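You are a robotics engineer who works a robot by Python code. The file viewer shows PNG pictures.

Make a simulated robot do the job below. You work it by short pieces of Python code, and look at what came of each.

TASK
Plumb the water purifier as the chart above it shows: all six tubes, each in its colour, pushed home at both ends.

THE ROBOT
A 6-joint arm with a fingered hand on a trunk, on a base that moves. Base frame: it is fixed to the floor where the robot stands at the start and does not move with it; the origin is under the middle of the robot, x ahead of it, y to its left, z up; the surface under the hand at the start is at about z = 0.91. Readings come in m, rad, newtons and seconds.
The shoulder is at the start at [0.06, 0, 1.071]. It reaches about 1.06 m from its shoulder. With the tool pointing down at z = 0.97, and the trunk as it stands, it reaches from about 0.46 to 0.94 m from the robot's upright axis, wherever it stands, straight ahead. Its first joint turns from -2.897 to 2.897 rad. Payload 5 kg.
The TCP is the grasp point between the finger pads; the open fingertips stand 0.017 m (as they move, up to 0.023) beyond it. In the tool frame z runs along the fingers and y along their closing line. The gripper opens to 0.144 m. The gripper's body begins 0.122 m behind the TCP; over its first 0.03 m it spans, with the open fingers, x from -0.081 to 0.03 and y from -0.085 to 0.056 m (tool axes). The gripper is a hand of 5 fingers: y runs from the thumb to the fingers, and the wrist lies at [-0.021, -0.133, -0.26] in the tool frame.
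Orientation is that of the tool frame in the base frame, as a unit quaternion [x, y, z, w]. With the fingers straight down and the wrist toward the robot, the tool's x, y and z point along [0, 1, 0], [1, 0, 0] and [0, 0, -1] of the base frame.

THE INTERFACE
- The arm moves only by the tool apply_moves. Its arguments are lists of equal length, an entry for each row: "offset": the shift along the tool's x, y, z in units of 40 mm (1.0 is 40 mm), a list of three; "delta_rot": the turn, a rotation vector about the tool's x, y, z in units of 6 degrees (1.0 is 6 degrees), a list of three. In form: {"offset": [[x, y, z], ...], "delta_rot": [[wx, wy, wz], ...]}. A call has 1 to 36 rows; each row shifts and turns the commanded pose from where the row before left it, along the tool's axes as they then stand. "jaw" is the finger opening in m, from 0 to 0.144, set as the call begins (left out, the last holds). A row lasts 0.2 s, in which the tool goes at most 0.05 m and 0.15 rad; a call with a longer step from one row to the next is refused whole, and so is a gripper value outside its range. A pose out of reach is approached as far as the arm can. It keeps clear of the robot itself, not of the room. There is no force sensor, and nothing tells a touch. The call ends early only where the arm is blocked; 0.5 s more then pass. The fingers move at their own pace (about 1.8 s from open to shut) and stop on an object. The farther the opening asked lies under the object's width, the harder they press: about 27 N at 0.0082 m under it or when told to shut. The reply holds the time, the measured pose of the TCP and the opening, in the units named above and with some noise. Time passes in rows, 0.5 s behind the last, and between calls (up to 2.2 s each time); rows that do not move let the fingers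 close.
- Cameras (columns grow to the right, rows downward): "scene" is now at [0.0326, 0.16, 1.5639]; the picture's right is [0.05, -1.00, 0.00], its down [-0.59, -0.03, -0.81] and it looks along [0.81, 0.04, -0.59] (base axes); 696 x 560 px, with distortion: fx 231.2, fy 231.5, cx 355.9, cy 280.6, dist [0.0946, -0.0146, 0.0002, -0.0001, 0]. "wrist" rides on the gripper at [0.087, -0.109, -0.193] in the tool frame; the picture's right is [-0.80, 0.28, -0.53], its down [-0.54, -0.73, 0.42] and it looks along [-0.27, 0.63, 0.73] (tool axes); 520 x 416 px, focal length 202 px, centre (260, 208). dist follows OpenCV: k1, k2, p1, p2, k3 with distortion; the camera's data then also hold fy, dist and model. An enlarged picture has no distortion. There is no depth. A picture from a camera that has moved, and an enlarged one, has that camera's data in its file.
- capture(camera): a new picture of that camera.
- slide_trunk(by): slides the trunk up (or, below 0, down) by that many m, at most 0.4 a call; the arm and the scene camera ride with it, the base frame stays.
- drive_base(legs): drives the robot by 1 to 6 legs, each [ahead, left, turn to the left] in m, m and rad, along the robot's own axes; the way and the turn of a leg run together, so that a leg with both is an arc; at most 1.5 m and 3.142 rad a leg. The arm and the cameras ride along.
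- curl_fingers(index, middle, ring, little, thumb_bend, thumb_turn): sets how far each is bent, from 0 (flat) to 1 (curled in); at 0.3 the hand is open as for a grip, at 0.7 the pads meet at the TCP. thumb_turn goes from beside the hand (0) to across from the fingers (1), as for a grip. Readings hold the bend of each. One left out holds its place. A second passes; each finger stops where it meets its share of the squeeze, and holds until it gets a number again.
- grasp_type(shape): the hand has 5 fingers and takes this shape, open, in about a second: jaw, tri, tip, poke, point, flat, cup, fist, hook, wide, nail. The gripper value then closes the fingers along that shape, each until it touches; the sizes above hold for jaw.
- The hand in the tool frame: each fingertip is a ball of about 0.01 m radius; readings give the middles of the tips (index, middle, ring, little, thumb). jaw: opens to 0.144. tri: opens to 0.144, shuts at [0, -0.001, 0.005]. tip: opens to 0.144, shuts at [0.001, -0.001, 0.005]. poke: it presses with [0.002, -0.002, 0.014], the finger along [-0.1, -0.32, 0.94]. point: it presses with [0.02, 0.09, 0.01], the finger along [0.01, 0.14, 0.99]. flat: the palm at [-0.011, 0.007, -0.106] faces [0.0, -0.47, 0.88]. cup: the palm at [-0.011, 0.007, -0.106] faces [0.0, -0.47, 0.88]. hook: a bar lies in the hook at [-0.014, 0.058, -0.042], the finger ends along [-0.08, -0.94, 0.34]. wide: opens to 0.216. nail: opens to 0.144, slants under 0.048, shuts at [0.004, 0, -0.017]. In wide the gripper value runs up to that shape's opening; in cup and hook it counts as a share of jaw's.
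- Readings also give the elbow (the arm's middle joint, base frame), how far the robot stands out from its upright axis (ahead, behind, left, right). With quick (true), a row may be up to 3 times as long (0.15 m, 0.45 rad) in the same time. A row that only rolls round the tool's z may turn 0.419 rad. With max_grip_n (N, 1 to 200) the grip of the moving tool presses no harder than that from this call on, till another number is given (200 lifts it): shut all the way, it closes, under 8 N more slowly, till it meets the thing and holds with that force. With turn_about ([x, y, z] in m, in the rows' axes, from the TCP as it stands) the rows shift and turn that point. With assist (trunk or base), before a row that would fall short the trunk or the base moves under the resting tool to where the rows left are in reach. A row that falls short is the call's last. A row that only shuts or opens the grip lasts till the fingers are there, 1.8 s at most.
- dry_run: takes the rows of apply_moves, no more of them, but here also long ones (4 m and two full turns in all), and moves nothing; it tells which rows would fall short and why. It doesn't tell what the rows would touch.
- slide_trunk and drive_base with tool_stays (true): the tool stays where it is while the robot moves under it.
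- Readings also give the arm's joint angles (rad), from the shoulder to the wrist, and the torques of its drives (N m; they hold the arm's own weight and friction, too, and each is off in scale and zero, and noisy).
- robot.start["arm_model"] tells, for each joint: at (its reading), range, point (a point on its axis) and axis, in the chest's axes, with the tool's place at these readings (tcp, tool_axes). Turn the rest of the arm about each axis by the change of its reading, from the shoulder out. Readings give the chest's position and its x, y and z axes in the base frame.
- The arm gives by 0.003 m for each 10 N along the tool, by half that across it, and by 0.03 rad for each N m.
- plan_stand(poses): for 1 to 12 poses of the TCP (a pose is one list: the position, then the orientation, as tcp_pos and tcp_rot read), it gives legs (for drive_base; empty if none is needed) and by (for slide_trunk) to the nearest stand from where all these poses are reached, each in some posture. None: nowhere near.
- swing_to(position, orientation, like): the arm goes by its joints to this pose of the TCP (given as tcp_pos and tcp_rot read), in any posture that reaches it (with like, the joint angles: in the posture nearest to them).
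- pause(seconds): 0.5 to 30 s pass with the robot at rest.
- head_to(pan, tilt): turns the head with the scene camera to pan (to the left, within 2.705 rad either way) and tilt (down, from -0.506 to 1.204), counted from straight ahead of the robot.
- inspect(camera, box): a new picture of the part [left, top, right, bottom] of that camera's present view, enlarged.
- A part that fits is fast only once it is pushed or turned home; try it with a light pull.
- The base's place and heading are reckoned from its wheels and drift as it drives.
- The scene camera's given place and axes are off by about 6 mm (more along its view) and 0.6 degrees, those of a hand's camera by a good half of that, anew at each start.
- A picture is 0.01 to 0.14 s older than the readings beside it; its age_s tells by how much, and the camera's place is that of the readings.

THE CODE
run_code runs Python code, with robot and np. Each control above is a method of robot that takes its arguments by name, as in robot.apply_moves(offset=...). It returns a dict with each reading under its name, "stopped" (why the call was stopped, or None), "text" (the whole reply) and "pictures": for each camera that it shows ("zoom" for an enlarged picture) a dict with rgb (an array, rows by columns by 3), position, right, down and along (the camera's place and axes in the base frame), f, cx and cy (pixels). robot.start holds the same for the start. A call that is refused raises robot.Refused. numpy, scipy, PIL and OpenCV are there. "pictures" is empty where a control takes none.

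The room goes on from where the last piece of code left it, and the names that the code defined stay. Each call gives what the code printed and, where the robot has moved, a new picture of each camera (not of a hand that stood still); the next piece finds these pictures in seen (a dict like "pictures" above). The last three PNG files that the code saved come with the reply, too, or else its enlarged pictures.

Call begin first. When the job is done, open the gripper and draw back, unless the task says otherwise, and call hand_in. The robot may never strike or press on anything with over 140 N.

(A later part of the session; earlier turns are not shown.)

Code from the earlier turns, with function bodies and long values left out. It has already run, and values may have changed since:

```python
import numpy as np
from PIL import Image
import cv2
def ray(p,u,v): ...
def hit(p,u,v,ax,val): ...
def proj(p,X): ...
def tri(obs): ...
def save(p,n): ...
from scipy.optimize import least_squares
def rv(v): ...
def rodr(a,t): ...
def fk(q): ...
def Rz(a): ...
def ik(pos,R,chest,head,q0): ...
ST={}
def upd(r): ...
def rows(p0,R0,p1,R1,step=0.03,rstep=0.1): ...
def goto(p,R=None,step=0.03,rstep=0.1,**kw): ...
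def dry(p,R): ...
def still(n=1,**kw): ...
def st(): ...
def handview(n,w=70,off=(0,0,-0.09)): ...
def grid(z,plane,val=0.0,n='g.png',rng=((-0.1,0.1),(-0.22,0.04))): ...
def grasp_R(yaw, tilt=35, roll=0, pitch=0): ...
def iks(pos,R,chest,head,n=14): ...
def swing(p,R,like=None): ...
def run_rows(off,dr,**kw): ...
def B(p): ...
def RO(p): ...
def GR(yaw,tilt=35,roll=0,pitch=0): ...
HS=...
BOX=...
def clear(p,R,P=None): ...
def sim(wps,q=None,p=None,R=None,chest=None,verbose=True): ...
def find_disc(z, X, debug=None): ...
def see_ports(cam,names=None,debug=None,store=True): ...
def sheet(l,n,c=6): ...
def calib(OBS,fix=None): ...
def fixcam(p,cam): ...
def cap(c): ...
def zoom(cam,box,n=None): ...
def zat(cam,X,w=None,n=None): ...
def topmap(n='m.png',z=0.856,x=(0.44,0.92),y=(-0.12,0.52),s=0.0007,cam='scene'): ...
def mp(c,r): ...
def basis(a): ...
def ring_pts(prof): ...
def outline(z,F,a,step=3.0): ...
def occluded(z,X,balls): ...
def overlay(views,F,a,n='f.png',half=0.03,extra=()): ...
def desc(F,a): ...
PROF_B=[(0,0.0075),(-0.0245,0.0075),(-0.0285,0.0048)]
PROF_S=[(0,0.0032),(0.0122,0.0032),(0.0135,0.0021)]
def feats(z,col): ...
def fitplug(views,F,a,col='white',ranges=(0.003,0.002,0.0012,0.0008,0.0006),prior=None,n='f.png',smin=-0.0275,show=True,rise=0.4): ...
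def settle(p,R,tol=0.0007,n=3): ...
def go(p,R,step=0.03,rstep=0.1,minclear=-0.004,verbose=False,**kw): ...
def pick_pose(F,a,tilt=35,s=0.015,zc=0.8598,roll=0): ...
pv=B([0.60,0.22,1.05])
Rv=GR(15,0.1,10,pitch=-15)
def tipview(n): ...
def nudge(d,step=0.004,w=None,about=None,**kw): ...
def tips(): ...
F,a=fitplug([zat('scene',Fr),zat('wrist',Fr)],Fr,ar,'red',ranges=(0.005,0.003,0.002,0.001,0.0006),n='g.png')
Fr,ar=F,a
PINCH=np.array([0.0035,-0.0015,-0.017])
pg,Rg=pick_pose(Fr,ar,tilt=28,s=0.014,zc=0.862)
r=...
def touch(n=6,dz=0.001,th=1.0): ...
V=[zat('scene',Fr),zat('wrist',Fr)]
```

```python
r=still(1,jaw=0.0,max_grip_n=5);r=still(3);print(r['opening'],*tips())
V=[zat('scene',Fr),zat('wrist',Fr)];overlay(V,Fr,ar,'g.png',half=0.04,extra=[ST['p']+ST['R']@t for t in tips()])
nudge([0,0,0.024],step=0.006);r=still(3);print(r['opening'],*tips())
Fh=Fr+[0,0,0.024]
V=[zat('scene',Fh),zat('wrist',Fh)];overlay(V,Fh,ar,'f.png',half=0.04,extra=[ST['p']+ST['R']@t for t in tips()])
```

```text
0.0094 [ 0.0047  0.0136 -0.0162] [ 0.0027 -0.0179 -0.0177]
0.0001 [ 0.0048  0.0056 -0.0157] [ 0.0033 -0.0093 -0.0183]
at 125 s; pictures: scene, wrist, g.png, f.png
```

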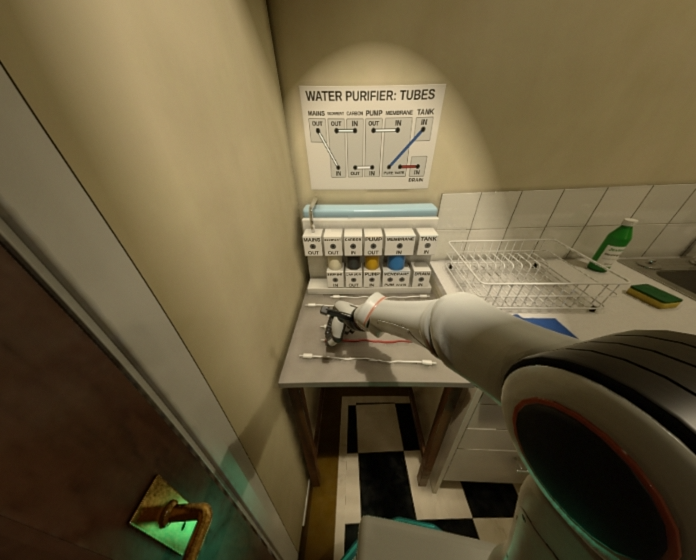

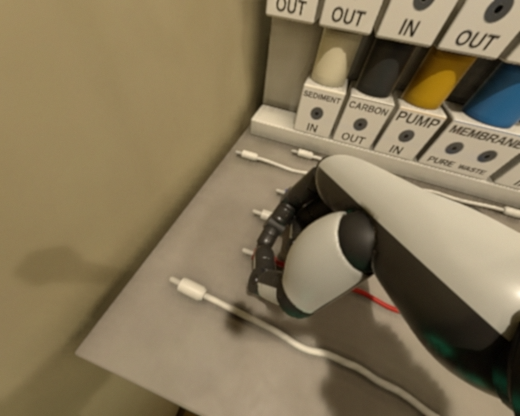

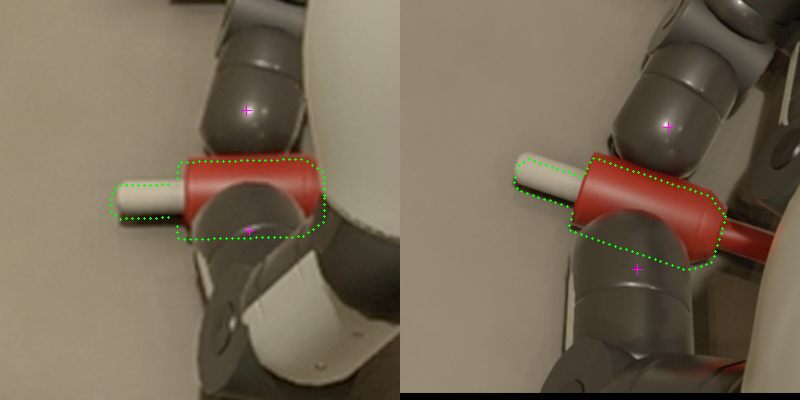

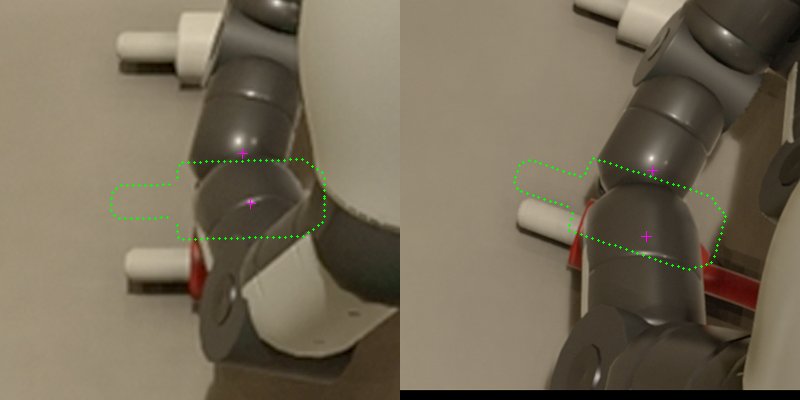

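```python
still(2,jaw=0.026,max_grip_n=5)
go(ST['p']+[0,0,0.04],ST['R'])
def on_table(F,a): return np.array([(F[2]-0.8565)/0.0001,a[2]/0.005])
F,a=fitplug([zat('wrist',Fr)],np.r_[Fr[:2],0.8565],ar,'red',ranges=(0.005,0.003,0.002,0.001,0.0006),prior=on_table,n='g.png');print(desc(F,a));Fr,ar=F,a
pg,Rg=pick_pose(Fr,ar,tilt=0.1,s=0.014,zc=0.862)
sim([(pg+[0,0,0.04],Rg),(pg,Rg)])
go(pg+[0,0,0.04],Rg);go(pg+[0,0,0.004],Rg,step=0.01);print(settle(pg+[0,0,0.004],Rg,tol=0.001))
touch(8)
def strip(X,a,half=0.035):
    V=[zat('scene',X),zat('wrist',X)];overlay(V,X,a,'tmp.png',half=half,extra=[ST['p']+ST['R']@t for t in tips()]);return np.array(Image.open('tmp.png'))
L=[strip(Fr,ar)]
r=still(1,jaw=0.0,max_grip_n=5);r=still(3);print(r['opening'],*tips());L.append(strip(Fr,ar))
sheet(L,'f.png',1)
```

```text
F [0.6342 0.3629 0.8565] yaw 89.8 pitch -0.0
q [-0.68  0.1   0.    1.95 -0.76  0.69  0.77] err 0.000 dq 0.37 min|q6| 0.38 margin 0.48 [(0.019, 'table', 'itip'), (0.024, 'wall', 'cam')]
q [-0.68  0.15  0.    1.99 -0.83  0.6   0.9 ] err 0.000 dq 0.07 min|q6| 0.60 margin 0.57 [(-0.01, 'table', 'itip'), (0.024, 'wall', 'cam')]
(np.float64(0.000991541433392685), np.float64(0.003542659141940359))
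0 [0.6355 0.35   0.8637] [ 0.1   0.01 -0.08  0.11  0.01 -0.04  0.01] [ 0.0041  0.0236 -0.0158] [ 0.0027 -0.0249 -0.0185]
1 [0.6339 0.349  0.8639] [ 0.1   0.07  0.01  0.27 -0.09  0.01  0.05] [ 0.0041  0.0236 -0.0158] [ 0.0027 -0.0249 -0.0185]
2 [0.6354 0.3489 0.8615] [ 0.04  1.02 -0.02 -0.33  0.07  0.1  -0.03] [ 0.0041  0.0236 -0.0158] [ 0.0027 -0.0249 -0.0185]
3 [0.6354 0.3489 0.8616] [ 0.1   0.44 -0.08  0.05  0.   -0.01 -0.01] [ 0.0041  0.0236 -0.0158] [ 0.0027 -0.0249 -0.0185]
4 [0.6337 0.3488 0.8608] [-0.12  2.3   0.06  1.98  0.09  0.25 -0.03] [ 0.0028  0.0247 -0.0154] [ 0.0027 -0.0249 -0.0185]
0.0102 [ 0.0054  0.0144 -0.0165] [ 0.0031 -0.017  -0.0177]
at 138 s; pictures: scene, wrist, g.png, tmp.png, f.png
```

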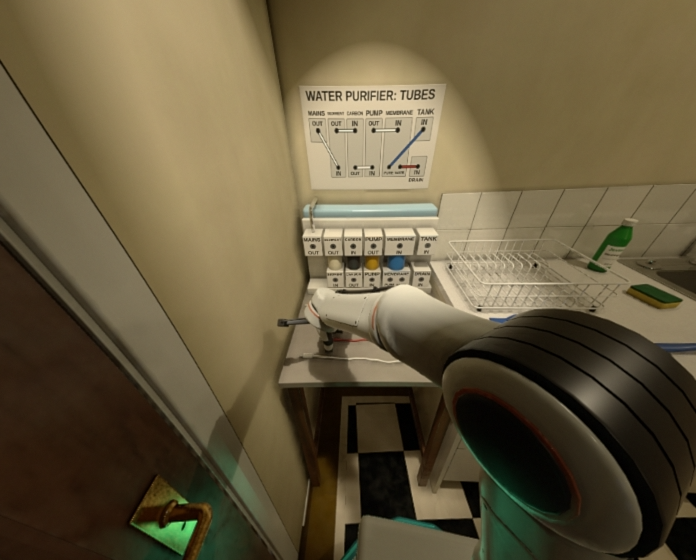

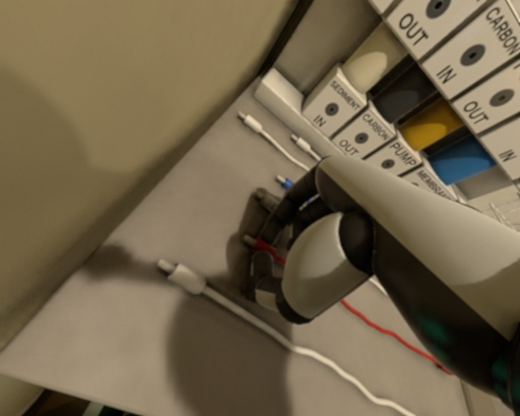

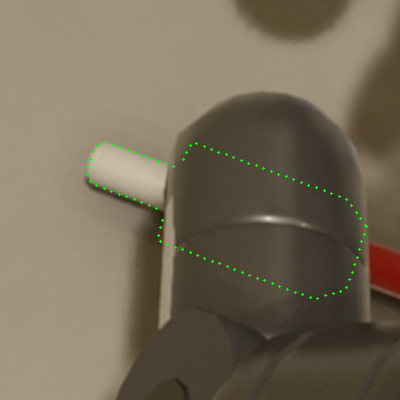

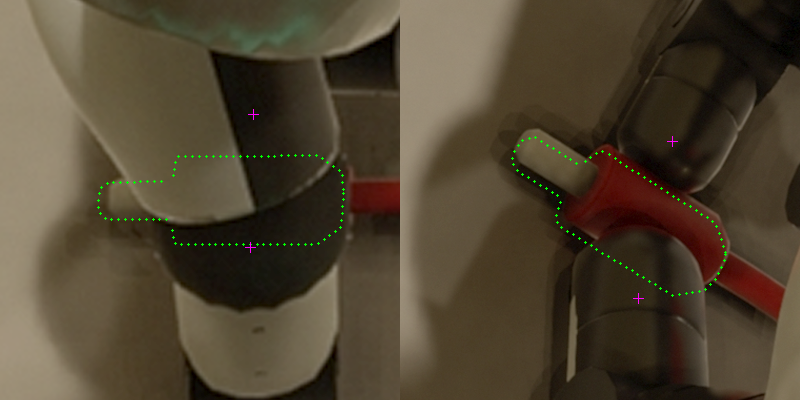

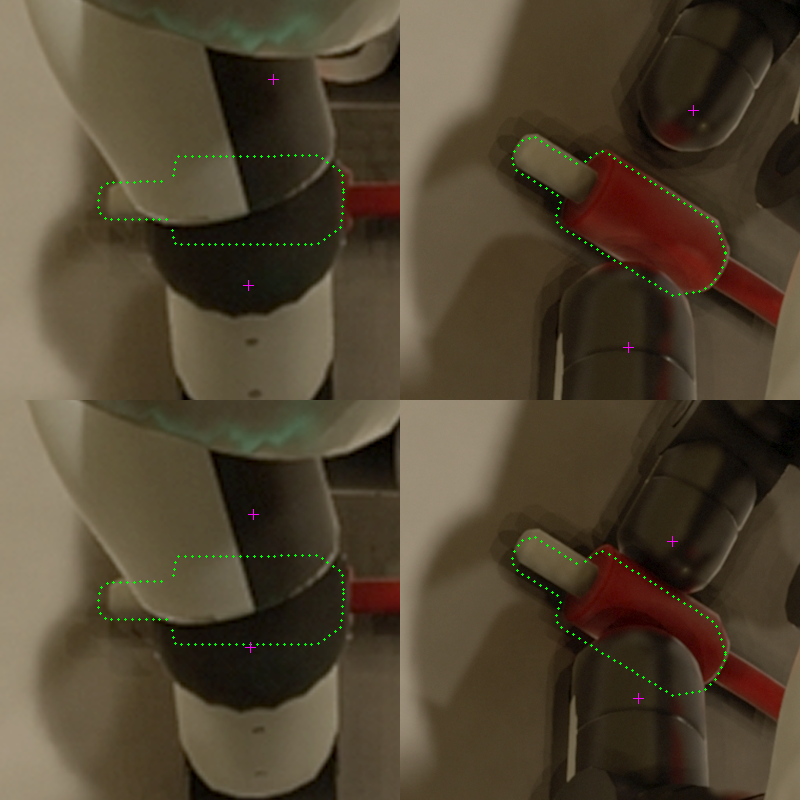

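```python
def inhand_tile(half=0.03):
    X=ST['p']+ST['R']@PINCH;z=zat('wrist',X);sc=z['f']/((X-z['position'])@z['along']);c=proj(z,X);k=300/(2*half*sc)
    A_=np.array([[k,0,150-k*c[0]],[0,k,150-k*c[1]]]);im=cv2.warpAffine(z['rgb'],A_,(300,300),flags=cv2.INTER_CUBIC);return np.clip((im/255.)**0.5*270,0,255).astype(np.uint8)
L=[inhand_tile()]
for i in range(7):
    r=nudge([0,0,0.002 if i<5 else 0.008],step=0.008);print(r['time_s'],r['opening'],*tips(),RO(ST['p']+ST['R']@PINCH));L.append(inhand_tile())
sheet(L,'f.png',4)
```

```text
138.9 0.0095 [ 0.0035  0.0145 -0.0154] [ 0.0031 -0.017  -0.0177] [0.6358 0.3483 0.8616]
139.6 0.0094 [ 0.0035  0.0145 -0.0154] [ 0.0031 -0.017  -0.0177] [0.6339 0.3492 0.8644]
140.3 0.0094 [ 0.0035  0.0145 -0.0154] [ 0.0031 -0.017  -0.0177] [0.6349 0.3488 0.866 ]
140.7 0.0094 [ 0.0035  0.0145 -0.0154] [ 0.0031 -0.017  -0.0177] [0.6334 0.3497 0.8685]
141.4 0.0094 [ 0.0035  0.0145 -0.0154] [ 0.0031 -0.017  -0.0177] [0.6352 0.3489 0.8705]
142.3 0.0094 [ 0.0035  0.0145 -0.0154] [ 0.0031 -0.017  -0.0177] [0.6356 0.3487 0.8789]
143.3 0.0094 [ 0.0035  0.0145 -0.0154] [ 0.0031 -0.017  -0.0177] [0.6348 0.3495 0.8864]
at 144 s; pictures: scene, wrist, f.png
```

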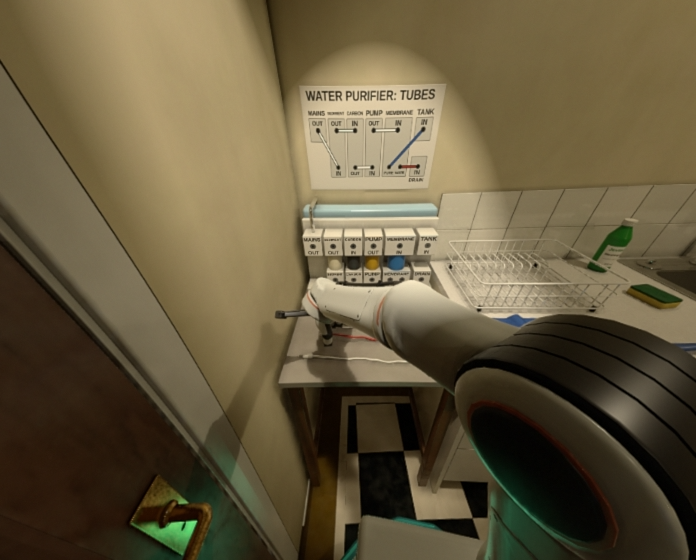

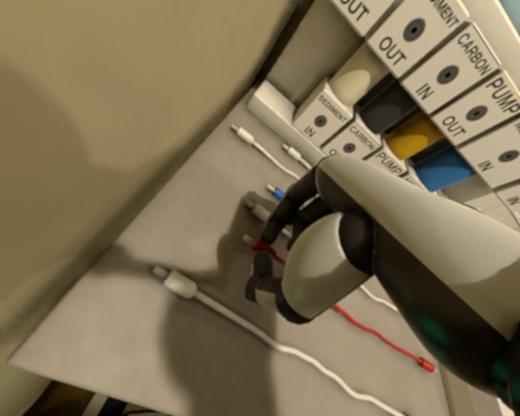

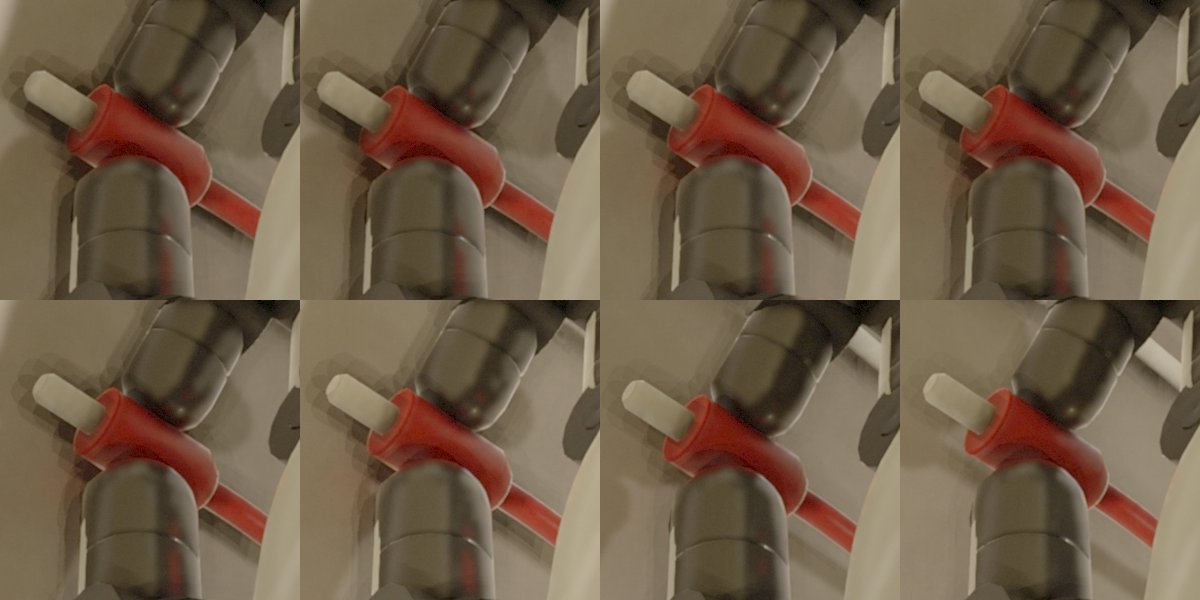

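```python
def toolview(z):
    z=dict(z);R=ST['R'];z['position']=R.T@(z['position']-ST['p'])
    for k in ('right','down','along'): z[k]=R.T@z[k]
    return z
CAMT=[]
def balls():
    i,t=tips()
    if ST['r']['shape']=='nail': return [np.r_[i+[0,d,-0.1*d],0.0100] for d in (0,0.008,0.016)]+[np.r_[t+[0,-d,-0.1*d],0.0115] for d in (0,0.008,0.016)]
    return [np.r_[i+[0.1*d,0.55*d,-0.85*d],0.0100] for d in (-0.002,0.008,0.016)]+[np.r_[t+[0,-0.3*d,-0.95*d],0.012] for d in (-0.002,0.008,0.016)]
def hview(cam):
    z=toolview(zat(cam,ST['p']+ST['R']@PINCH));z['balls']=balls();return z
def tdesc(F,a): return 'tool F %s a %s tilt %.1f side %.1f'%(F,a,np.degrees(np.arctan2(a[2],a[0])),np.degrees(np.arcsin(a[1])))
Ft,at=fitplug([hview('wrist')],[0.017,-0.002,-0.013],[1,0,-0.15],'red',ranges=(0.003,0.003,0.002,0.001,0.0006));print(tdesc(Ft,at))
zoom('wrist',[200,170,500,410],'a.png');
```

```text
tool F [ 0.0167  0.0002 -0.011 ] a [0.9951 0.0758 0.0636] tilt 3.7 side 4.3
at 144 s; pictures: f.png, a.png
```

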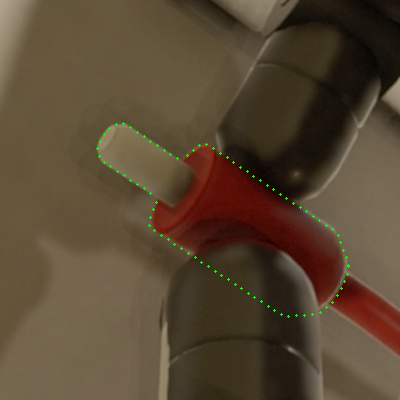

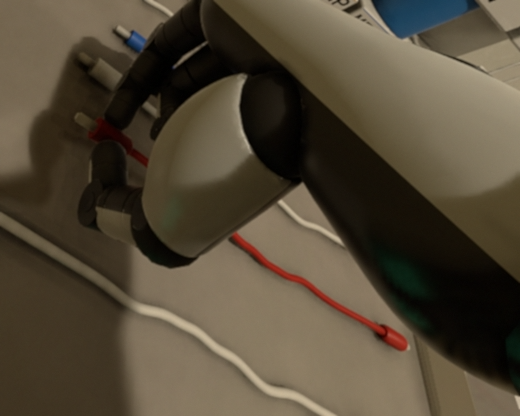

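```python
nudge([0,0,-0.012])
L=[inhand_tile()]
for f in [8,12,18,27]:
    r=still(4,jaw=0.0,max_grip_n=f);print(f,r['opening'],*tips(),r['bend']);L.append(inhand_tile())
    if r['opening']<0.003: break
    Ft,at=fitplug([hview('wrist')],Ft,at,'red',show=False);print(tdesc(Ft,at))
sheet(L,'f.png',5)
```

```text
8 0.0087 [ 0.0047  0.0129 -0.0155] [ 0.0031 -0.017  -0.0177] [0.74, 1.0, 1.0, 1.0, 0.52, 1.0]
tool F [ 0.0172 -0.0013 -0.0109] a [0.9978 0.0433 0.0501] tilt 2.9 side 2.5
12 0.0071 [ 0.0048  0.0117 -0.0155] [ 0.0032 -0.0174 -0.0175] [0.74, 1.0, 1.0, 1.0, 0.52, 1.0]
tool F [ 0.0167 -0.0012 -0.0097] a [0.9981 0.0312 0.0532] tilt 3.0 side 1.8
18 0.0062 [ 0.0048  0.0117 -0.0155] [ 0.0032 -0.0163 -0.0178] [0.74, 1.0, 1.0, 1.0, 0.53, 1.0]
tool F [ 0.0166 -0.001  -0.0097] a [0.9978 0.0326 0.0578] tilt 3.3 side 1.9
27 0.006 [ 0.0048  0.0117 -0.0155] [ 0.0032 -0.0163 -0.0178] [0.74, 1.0, 1.0, 1.0, 0.53, 1.0]
tool F [ 0.0166 -0.0006 -0.0093] a [0.9971 0.0419 0.0639] tilt 3.7 side 2.4
at 149 s; pictures: scene, wrist, f.png
```

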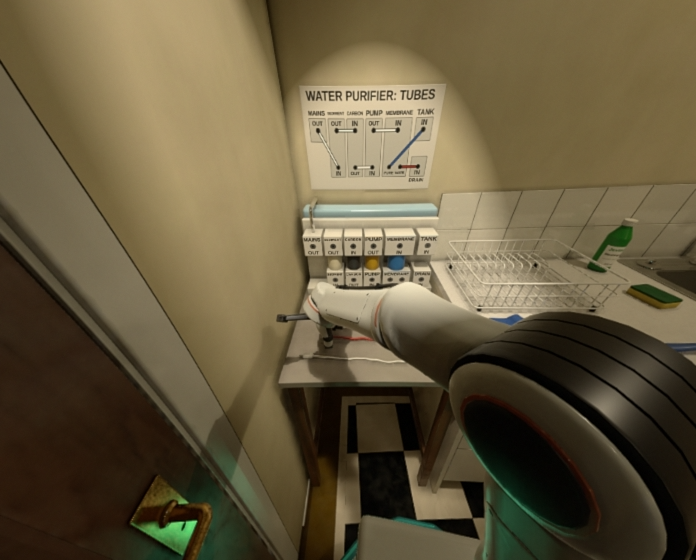

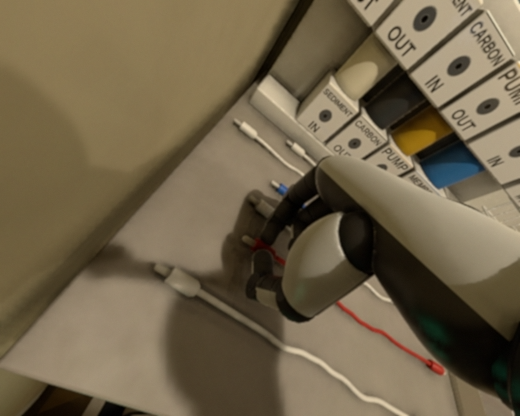

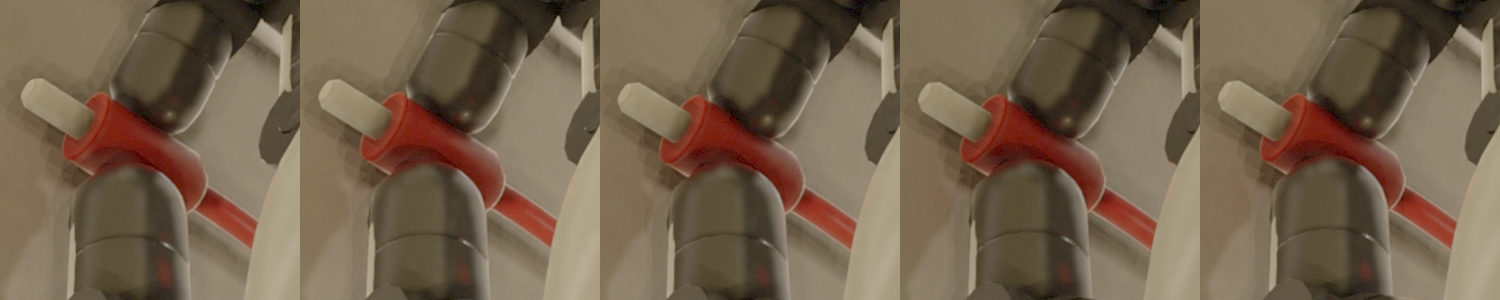

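```python
still(2,jaw=0.0,max_grip_n=15)
Za=zat('scene',B([0.92,0.19,1.12]),w=75,n='a.png')
camp=ST['p']+ST['R']@[0.09,-0.11,-0.2]
Zc=zat('scene',camp,w=58,n='b.png');Rc_=ST['R'].copy();pc_=ST['p'].copy()
im=np.clip((Zc['rgb']/255.)**0.6*270,0,255).astype(np.uint8)
for x in np.arange(0.06,0.131,0.01):
    for z in np.arange(-0.24,-0.169,0.01): cv2.circle(im,tuple(np.round(proj(Zc,ST['p']+ST['R']@[x,-0.115,z])).astype(int).tolist()),1,(255,0,0) if abs(x-0.1)<1e-6 or abs(z+0.2)<1e-6 else (0,255,0),-1)
Image.fromarray(im).save('b.png')
```

```text
at 150 s; pictures: scene, wrist, a.png, b.png
```

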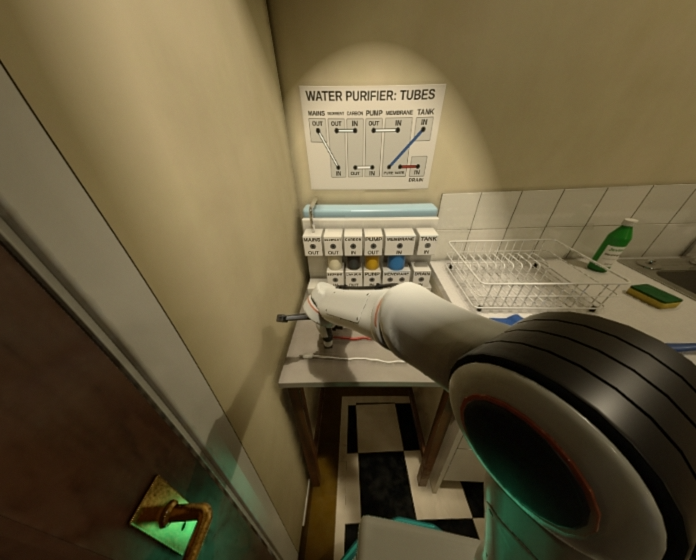

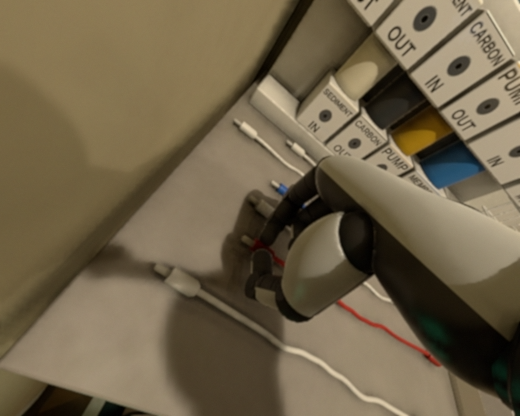

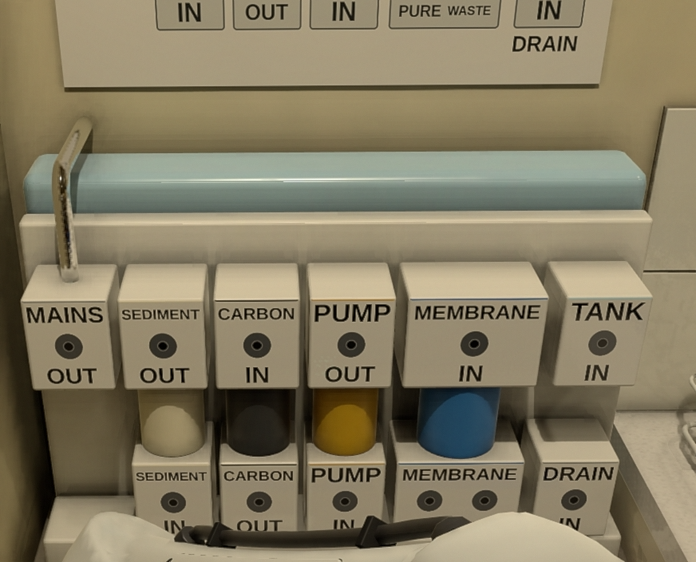

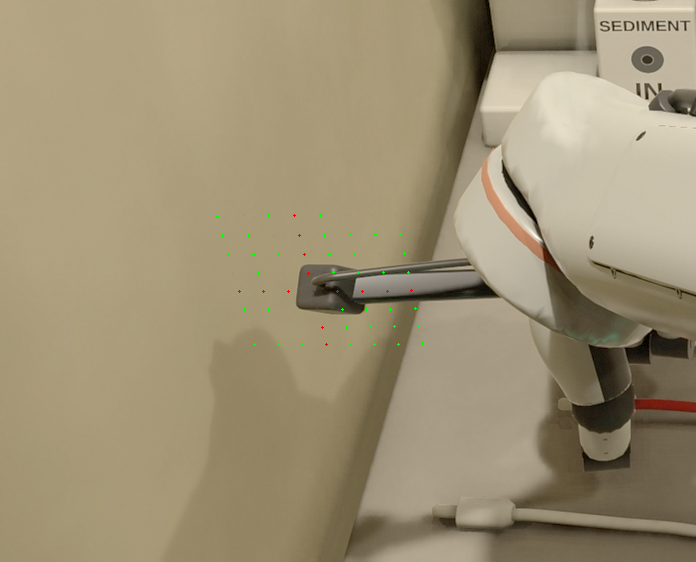

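```python
def rhit(z,u,v,ax,val):
    o,d=ray(z,u,v);o=RO(o);d=RO(d);return o+d*(val-o[ax])/d[ax]
t=rhit(Za,350,300,0,0.8904);print('block top',t,'bottom',rhit(Za,350,387,0,0.8904),'lower top',rhit(Za,345,463,0,0.8904))
b=rhit(Za,350,263,2,t[2]);print('plate X',b)
pt=rhit(Za,350,221,0,b[0]);print('plate top',pt,'rear',rhit(Za,350,211,2,pt[2]))
rr=rhit(Za,350,211,2,pt[2]);tt=rhit(Za,350,180,0,rr[0]);print('tank top',tt,'tank rear',rhit(Za,350,151,2,tt[2]))
print('pipe foot',rhit(Za,69,279,2,t[2]));pf_=rhit(Za,69,279,2,t[2]);print('pipe knee',rhit(Za,62,165,0,pf_[0]));pk=rhit(Za,62,165,0,pf_[0]);print('pipe wall',rhit(Za,84,122,2,pk[2]))
print('left',rhit(Za,22,303,0,0.8904),'right',rhit(Za,652,297,0,0.8904))
```

```text
block top [0.8904 0.193  1.1129] bottom [0.8904 0.19   1.0369] lower top [0.8904 0.1914 0.964 ]
plate X [0.9675 0.1876 1.1129]
plate top [0.9675 0.1891 1.1489] rear [0.992  0.1874 1.1489]
tank top [0.992  0.1884 1.1749] tank rear [1.0751 0.1826 1.1749]
pipe foot [0.9357 0.4179 1.1129]
pipe knee [0.9357 0.4135 1.2048]
pipe wall [1.0596 0.4133 1.2048]
left [0.8904 0.4479 1.1117] right [ 0.8904 -0.0421  1.1141]
at 150 s; pictures: none, as the robot has not moved
```

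```python
BOX.update({'plate':([0.967,-0.06,0.85],[1.1,0.47,1.149]),'tank':([0.992,-0.06,0.85],[1.1,0.47,1.176]),'blocks':([0.89,-0.045,0.85],[1,0.45,1.113]),'pipe':([0.928,0.408,1.1],[1.1,0.425,1.212]),'back':([1.06,-3,0],[2,1,3]),'table':([0.485,-0.07,0.8],[1,0.49,0.849])})
HS_tip=HS.copy()
HS[:8]=[[0.005,0.013,-0.016,0.010],[0.005,0.038,-0.021,0.011],[0.007,0.05,-0.045,0.012],[0.01,0.048,-0.10,0.015],[0.003,-0.017,-0.018,0.011],[0,-0.043,-0.022,0.014],[0,-0.052,-0.065,0.016],[0.005,-0.035,-0.11,0.027]]
HS[17]=[0.091,-0.116,-0.201,0.019];HS[18]=[0.045,-0.112,-0.205,0.009];HS[19,3]=0.042;HS[20,3]=0.055;HS[15,3]=0.042
p0=ST['p'].copy();R0=ST['R'].copy()
for dz in [0.06,0.14]:
    go(p0+B([0,-0.01,dz]),R0,step=0.012);still(2)
    Ft,at=fitplug([hview('wrist')],Ft,at,'red',show=False);print(ST['r']['opening'],tdesc(Ft,at))
zat('scene',B([0.63,0.17,0.92]),w=90,n='a.png');
```

```text
0.005 tool F [ 0.0176  0.0007 -0.0068] a [0.9881 0.0914 0.1237] tilt 7.1 side 5.2
0.005 tool F [ 0.0164  0.0002 -0.0071] a [0.9863 0.084  0.142 ] tilt 8.2 side 4.8
at 155 s; pictures: scene, wrist, a.png
```

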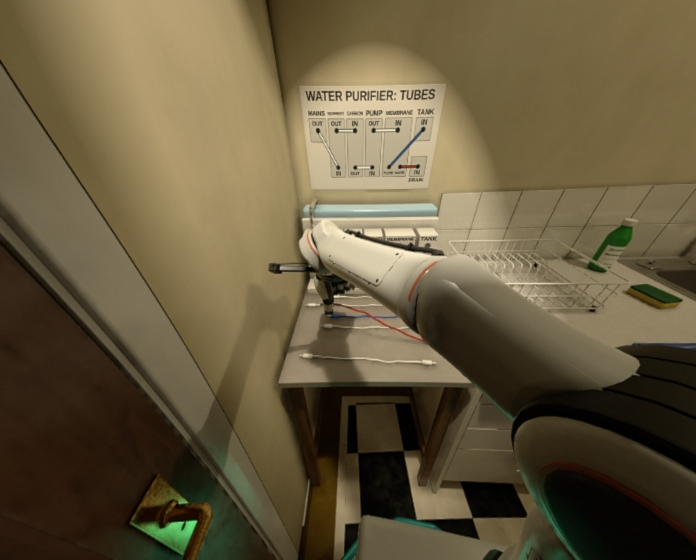

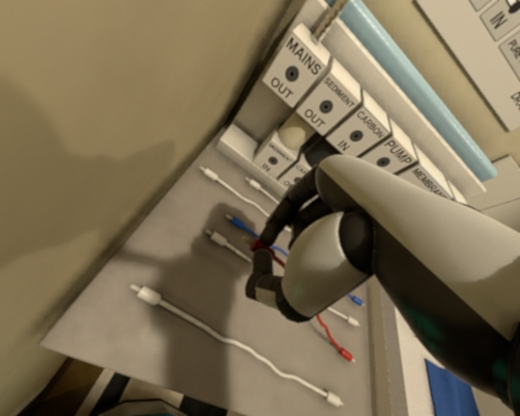

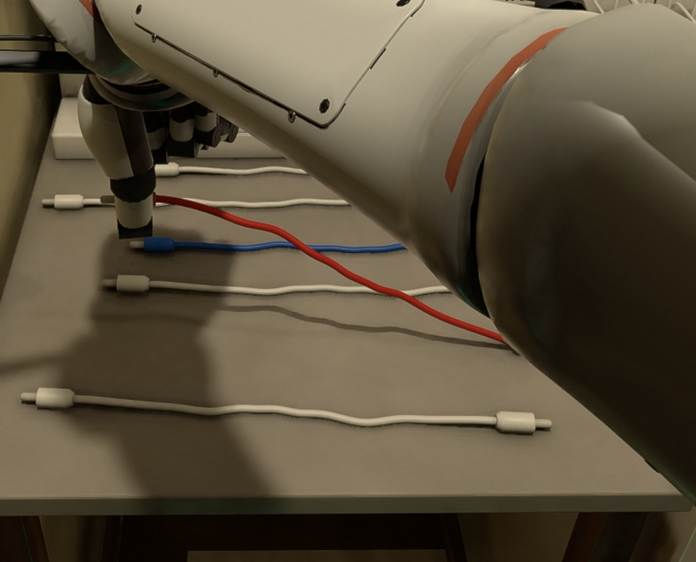

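```python
c=ST['p']+ST['R']@PINCH;R1=GR(90,28,0)
go(c+[0,0,-0.03]-R1@PINCH,R1,step=0.012,rstep=0.06);still(2)
Ft,at=fitplug([hview('wrist'),hview('scene')],Ft,at,'red');print(ST['r']['opening'],tdesc(Ft,at),*tips())
```

```text
0.0047 tool F [ 0.0168  0.0011 -0.0065] a [0.9999 0.0031 0.0168] tilt 1.0 side 0.2 [ 0.0047  0.0117 -0.0148] [ 0.0029 -0.0165 -0.018 ]
at 158 s; pictures: scene, wrist, f.png
```

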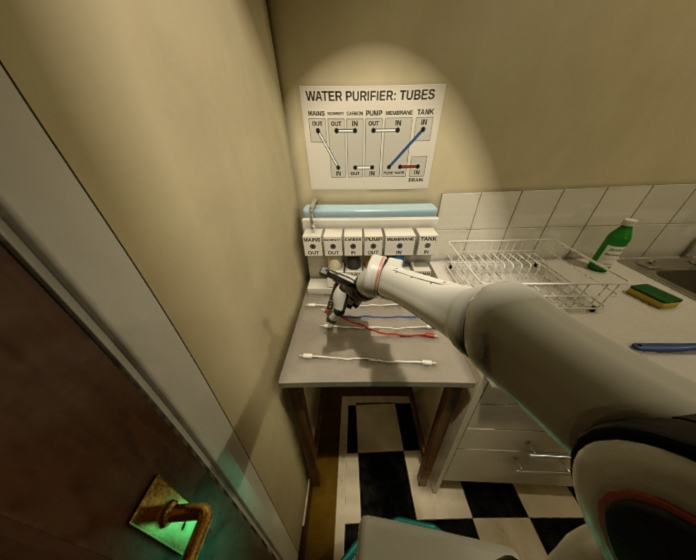

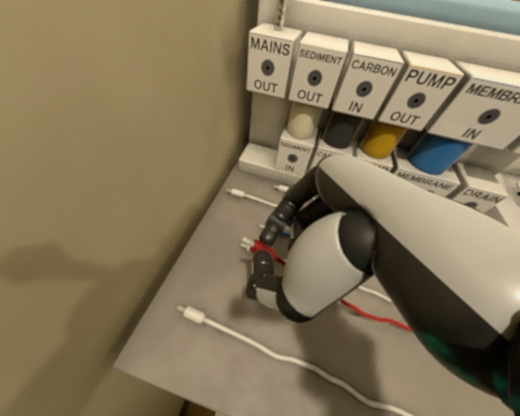

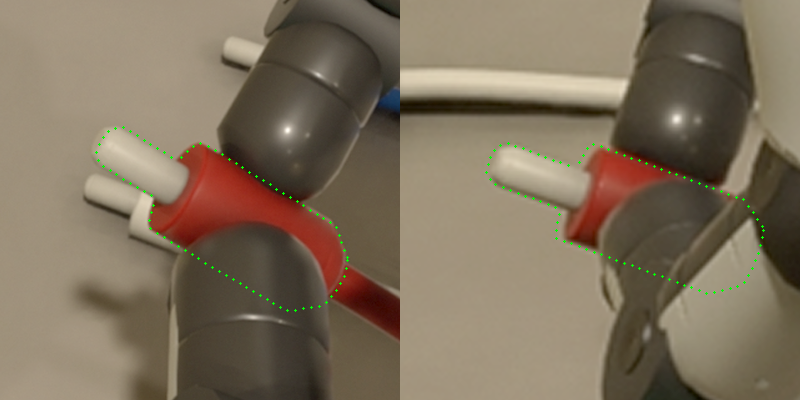

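```python
R0=GR(90,0.1,0);pl=B([0.632,0.338,0.8645])-R0@PINCH
go(pl+[0,0,0.03],R0,step=0.012,rstep=0.06);go(pl,R0,step=0.006);still(1)
r=still(2,jaw=0.026,max_grip_n=5);print(r['opening'])
go(pl+[0,0,0.035],R0,step=0.01)
R1=GR(90,16,0);go(B([0.645,0.31,0.91])-R1@PINCH,R1);still(1)
topmap()
Fr=B([0.632,0.352,0.8565]);overlay([zat('wrist',Fr),zat('scene',Fr)],Fr,ar)
```

```text
0.0251
at 167 s; pictures: scene, wrist, m.png, f.png
```

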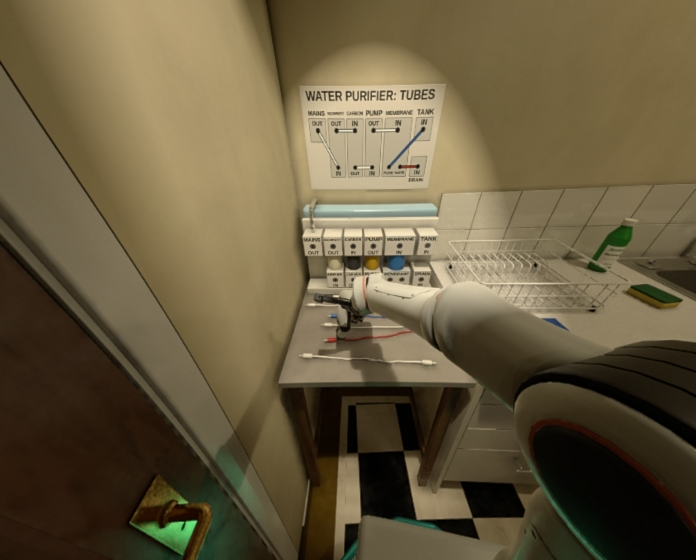

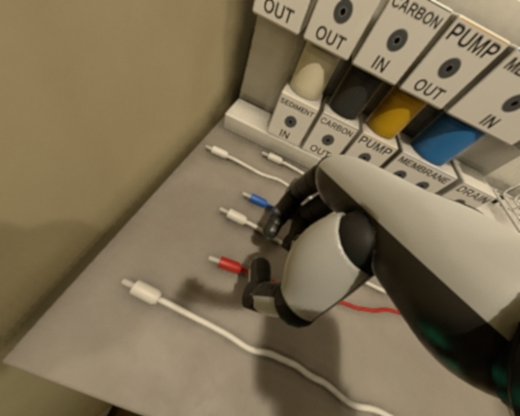

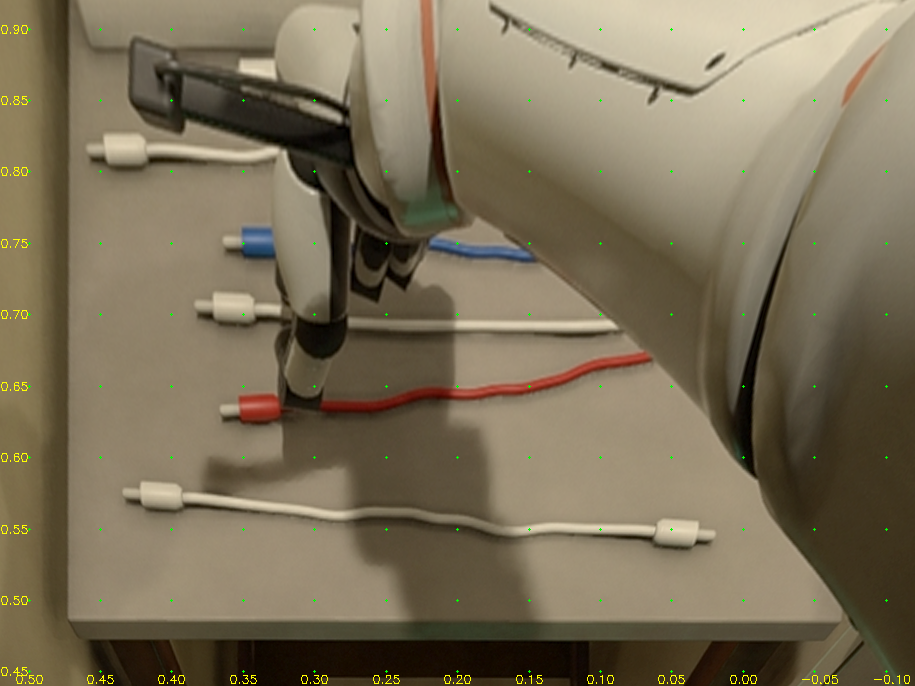

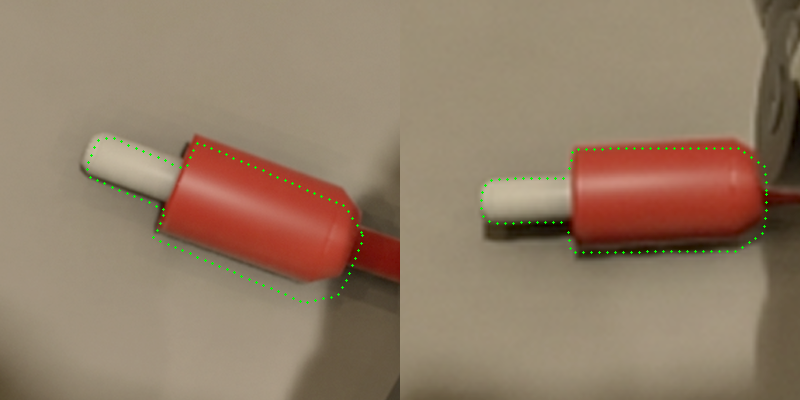

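```python
def outline(z,F,a,step=3.0):
    e1,e2=basis(a);M=np.array([a,e1,e2]);hs=[]
    front=((z['position']-F)@a)/np.linalg.norm(z['position']-F)>0.03
    for prof in (PROF_B,PROF_S,PROF_B[:1]):
        L=ring_pts(prof);u=proj(z,F+L@M);h=cv2.convexHull(u.astype(np.float32),returnPoints=False)[:,0];hs.append((L[h],u[h]))
    P=[];N=[];tag=[];pb=hs[0][1].astype(np.float32);ps=hs[1][1].astype(np.float32)
    for i,(L,u) in enumerate(hs[:3 if front else 2]):
        c=u.mean(0);acc=0
        for j in range(len(u)):
            k=(j+1)%len(u);d=u[k]-u[j];l=np.linalg.norm(d)
            if l<1e-9: continue
            n=np.array([d[1],-d[0]])/l;n=n if n@(u[j]-c)>0 else -n
            while acc<l:
                t=acc/l;uu=u[j]+t*d;pt=(float(uu[0]),float(uu[1]));db=cv2.pointPolygonTest(pb,pt,True);ds=cv2.pointPolygonTest(ps,pt,True);tg=None
                if i==0 and ds<-1.5: tg=0
                if i==1: tg=1 if db<-1.5 else (2 if front and db>1 else None)
                if i==2 and db>2 and ds<-2: tg=3
                if tg is not None: P.append(L[j]+t*(L[k]-L[j]));N.append(n);tag.append(tg)
                acc+=step
            acc-=l
    return np.array(P),np.array(N),np.array(tag)
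def fitplug(views,F,a,col='white',ranges=(0.003,0.002,0.0012,0.0008,0.0006,0.0005),prior=None,n='f.png',smin=-0.0275,show=True,rise=0.4):
    F=np.array(F,float);a=np.array(a,float);a/=np.linalg.norm(a);F0,a0=F.copy(),a.copy()
    ims=[feats(z,col) for z in views]
    for rg in ranges:
        data=[];e1,e2=basis(a);M=np.array([a,e1,e2])
        for z,im in zip(views,ims):
            sc=z['f']/((F-z['position'])@z['along']);L,N,tag=outline(z,F,a,max(1.5,sc*0.0005));k=(L[:,0]>smin)&((tag<3)|(rg<0.0015));L,N,tag=L[k],N[k],tag[k]
            if 'balls' in z: k=~occluded(z,F+L@M,z['balls']);L,N,tag=L[k],N[k],tag[k]
            if len(L)==0: continue
            u=proj(z,F+L@M);ts=np.arange(-rg*sc-1,rg*sc+1.01,0.25)
            g=(u[:,None]+N[:,None]*ts[None,:,None]).astype(np.float32)
            pr=cv2.remap(im,g[...,0],g[...,1],cv2.INTER_CUBIC,borderMode=cv2.BORDER_REPLICATE)
            pr=np.where(tag[:,None]==0,pr[...,0],pr[...,1])
            gr=np.zeros(pr.shape[:2]);gr[:,2:-2]=pr[:,:-4]-pr[:,4:]
            wr=np.array([rise*(col=='white'),rise,1.0*(col=='white'),1.0])[tag]
            gr=np.maximum(gr,-gr*wr[:,None])
            j=(gr*np.exp(-0.5*(ts/(rg*sc*1.2))**2)).argmax(1);w=np.clip(gr[np.arange(len(j)),j]/3,0,1)**2
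            data.append((z,L,N,u+N*ts[j][:,None],w,sc))
        def res(x):
            Rr=rv(x[3]*e1+x[4]*e2);out=[]
            for z,L,N,tg,w,sc in data: out.append(((proj(z,F+x[:3]+L@M@Rr.T)-tg)*N).sum(1)/sc/0.0003*w)
            out.append((F+x[:3]-F0)/0.004);out.append((Rr@a-a0)/0.2)
            if prior: out.append(prior(F+x[:3],Rr@a))
            return np.concatenate(out)
        s=least_squares(res,np.zeros(5),loss='cauchy',x_scale=[1e-3]*3+[0.05]*2);F=F+s.x[:3];a=rv(s.x[3]*e1+s.x[4]*e2)@a
    if show: overlay(views,F,a,n)
    return F,a
def on_table(F,a): return np.r_[[(F[2]-0.8565)/0.0003]*8,[a[2]/0.02]*8]
Fr,ar=fitplug([zat('wrist',Fr),zat('scene',Fr)],Fr,ar,'red',prior=on_table,n='g.png');print(desc(Fr,ar))
def descend(F,a,tilt=16,s=0.015,zc=0.861,roll=0):
    pg,Rg=pick_pose(F,a,tilt=tilt,s=s,zc=zc,roll=roll)
    go(pg+[0,0,0.03],Rg);go(pg+[0,0,0.004],Rg,step=0.01);settle(pg+[0,0,0.004],Rg,tol=0.001)
    touch(8);return pg,Rg
pg,Rg=descend(Fr,ar,16,roll=-2)
r=still(1,jaw=0.0,max_grip_n=5);r=still(3);print(r['opening'],*tips());L=[inhand_tile()]
r=nudge([0,0,0.016],step=0.004);print(r['opening'],*tips());L.append(inhand_tile())
Ft,at=np.array([0.018,-0.001,-0.007]),np.array([0.96,0,0.27])
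for f in [5,8,12,20]:
    if r['opening']<0.003: break
    r=still(5,jaw=0.0,max_grip_n=f);print(f,r['opening'],*tips());L.append(inhand_tile())
    Ft,at=fitplug([hview('wrist'),hview('scene')],Ft,at,'red');print(tdesc(Ft,at))
sheet(L,'a.png',3)
```

```text
F [0.6335 0.3526 0.8558] yaw 93.8 pitch 0.2
0 [0.6339 0.3394 0.8639] [ 0.06 -0.76 -0.04  0.53 -0.12 -0.04  0.03] [ 0.0036  0.0226 -0.0156] [ 0.0024 -0.024  -0.0174]
1 [0.6335 0.3368 0.8639] [-0.06 -0.33 -0.02  0.35 -0.14  0.01  0.05] [ 0.0036  0.0226 -0.0156] [ 0.0024 -0.024  -0.0174]
2 [0.6358 0.3383 0.863 ] [ 0.01 -1.15 -0.16  0.71 -0.06 -0.13  0.05] [ 0.0036  0.0226 -0.0156] [ 0.0024 -0.024  -0.0174]
3 [0.6354 0.3381 0.8625] [ 0.05  0.59  0.02  0.69 -0.3   0.13  0.01] [ 0.0036  0.0226 -0.0156] [ 0.003  -0.0239 -0.0176]
0.008 [ 0.005   0.0122 -0.0158] [ 0.0028 -0.0176 -0.018 ]
0.0071 [ 0.006   0.0127 -0.0155] [ 0.0028 -0.0176 -0.018 ]
5 0.0071 [ 0.006   0.0127 -0.0155] [ 0.0028 -0.0176 -0.018 ]
tool F [ 0.015   0.0007 -0.0016] a [ 0.9759 -0.0431  0.2137] tilt 12.4 side -2.5
8 0.007 [ 0.0038  0.0113 -0.0148] [ 0.0028 -0.0176 -0.018 ]
tool F [ 0.015   0.0002 -0.0018] a [ 0.9762 -0.0432  0.2125] tilt 12.3 side -2.5
12 0.0059 [ 0.0049  0.0118 -0.0149] [ 0.0023 -0.0181 -0.017 ]
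tool F [ 0.0147 -0.0003 -0.0013] a [ 0.974  -0.0793  0.2124] tilt 12.3 side -4.5
20 0.0053 [ 0.005   0.0105 -0.0151] [ 0.0023 -0.0181 -0.017 ]
tool F [ 0.0147 -0.0002 -0.0015] a [ 0.973  -0.0842  0.215 ] tilt 12.5 side -4.8
at 182 s; pictures: scene, wrist, g.png, f.png, a.png
```

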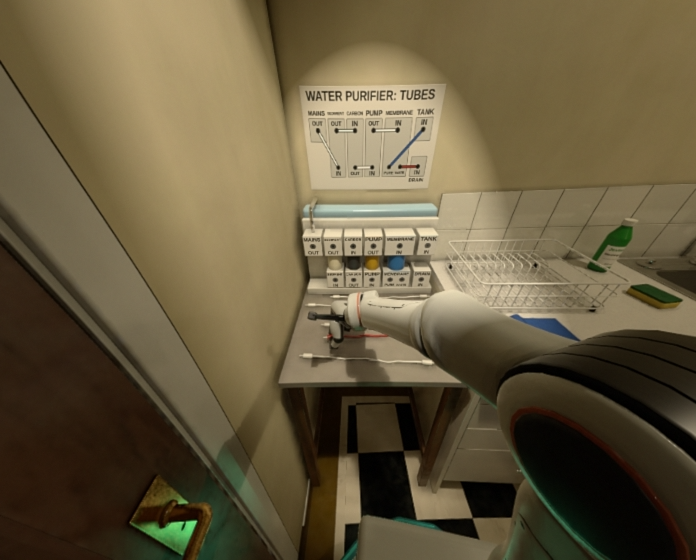

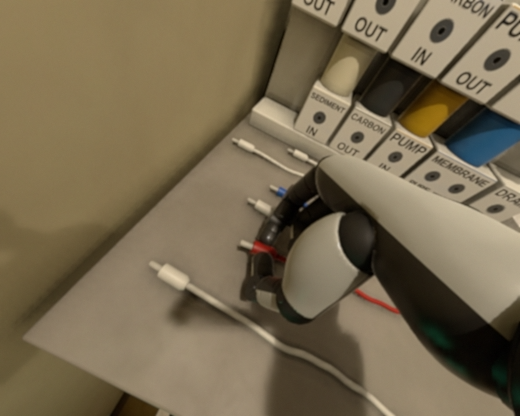

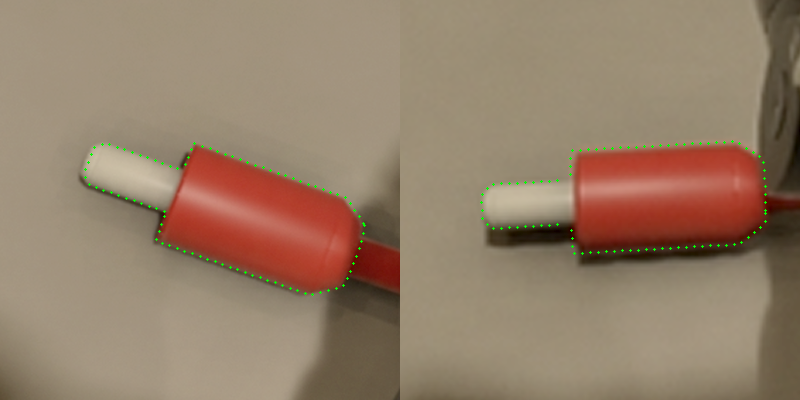

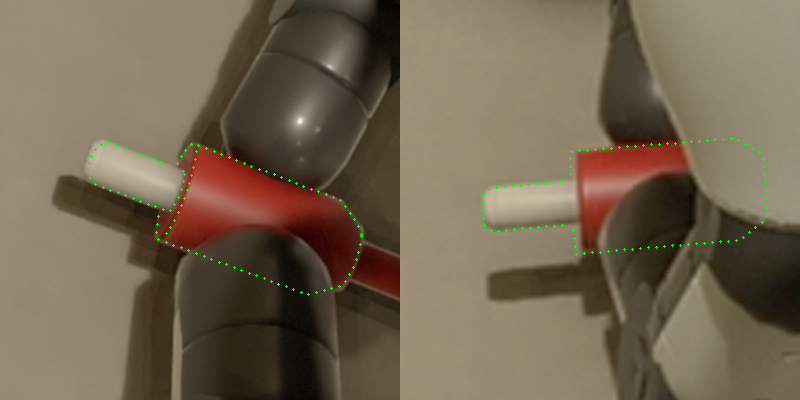

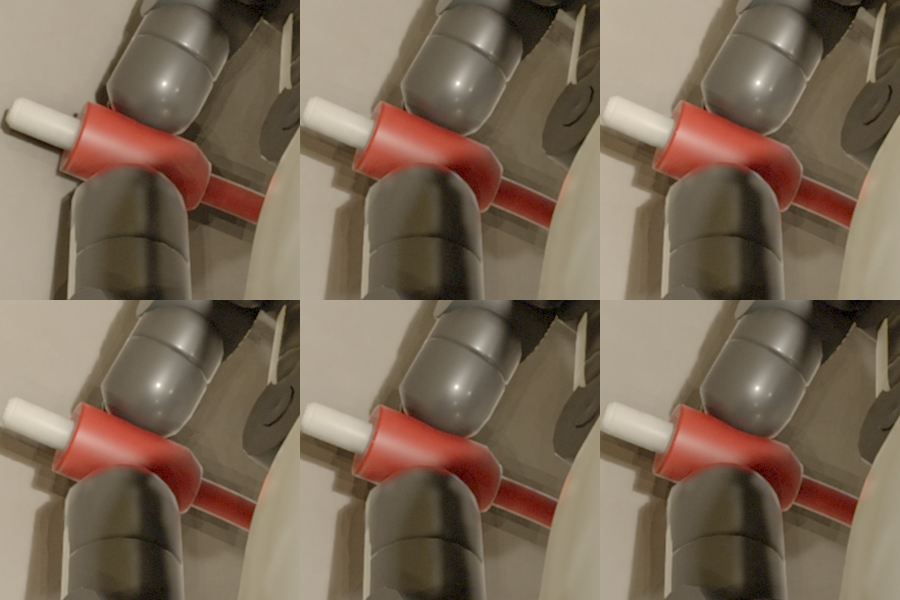

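```python
still(1,jaw=0.0,max_grip_n=10)
def pin(p,R): return B(p)-R@PINCH,R
go(*pin([0.635,0.32,0.98],GR(90,16,0)),step=0.015)
go(*pin([0.63,0.27,1.08],GR(90,16,5)),step=0.015)
go(*pin([0.63,0.22,1.16],GR(90,16,15)),step=0.015);still(4)
print(ST['r']['opening']);st()
Ft,at=fitplug([hview('wrist'),hview('scene')],Ft,at,'red');print(tdesc(Ft,at))
```

```text
0.0039
p [0.5895 0.3055 1.1414] quat [0.658, 0.728, -0.007, -0.192] open 0.0039 q [-0.222  0.049  0.     1.347 -0.272  1.592 -0.267] chest [0.0362 0.103  0.9517] hd 0.003
tool F [0.0123 0.0024 0.0027] a [ 0.9837 -0.0674  0.1667] tilt 9.6 side -3.9
at 190 s; pictures: scene, wrist, f.png
```

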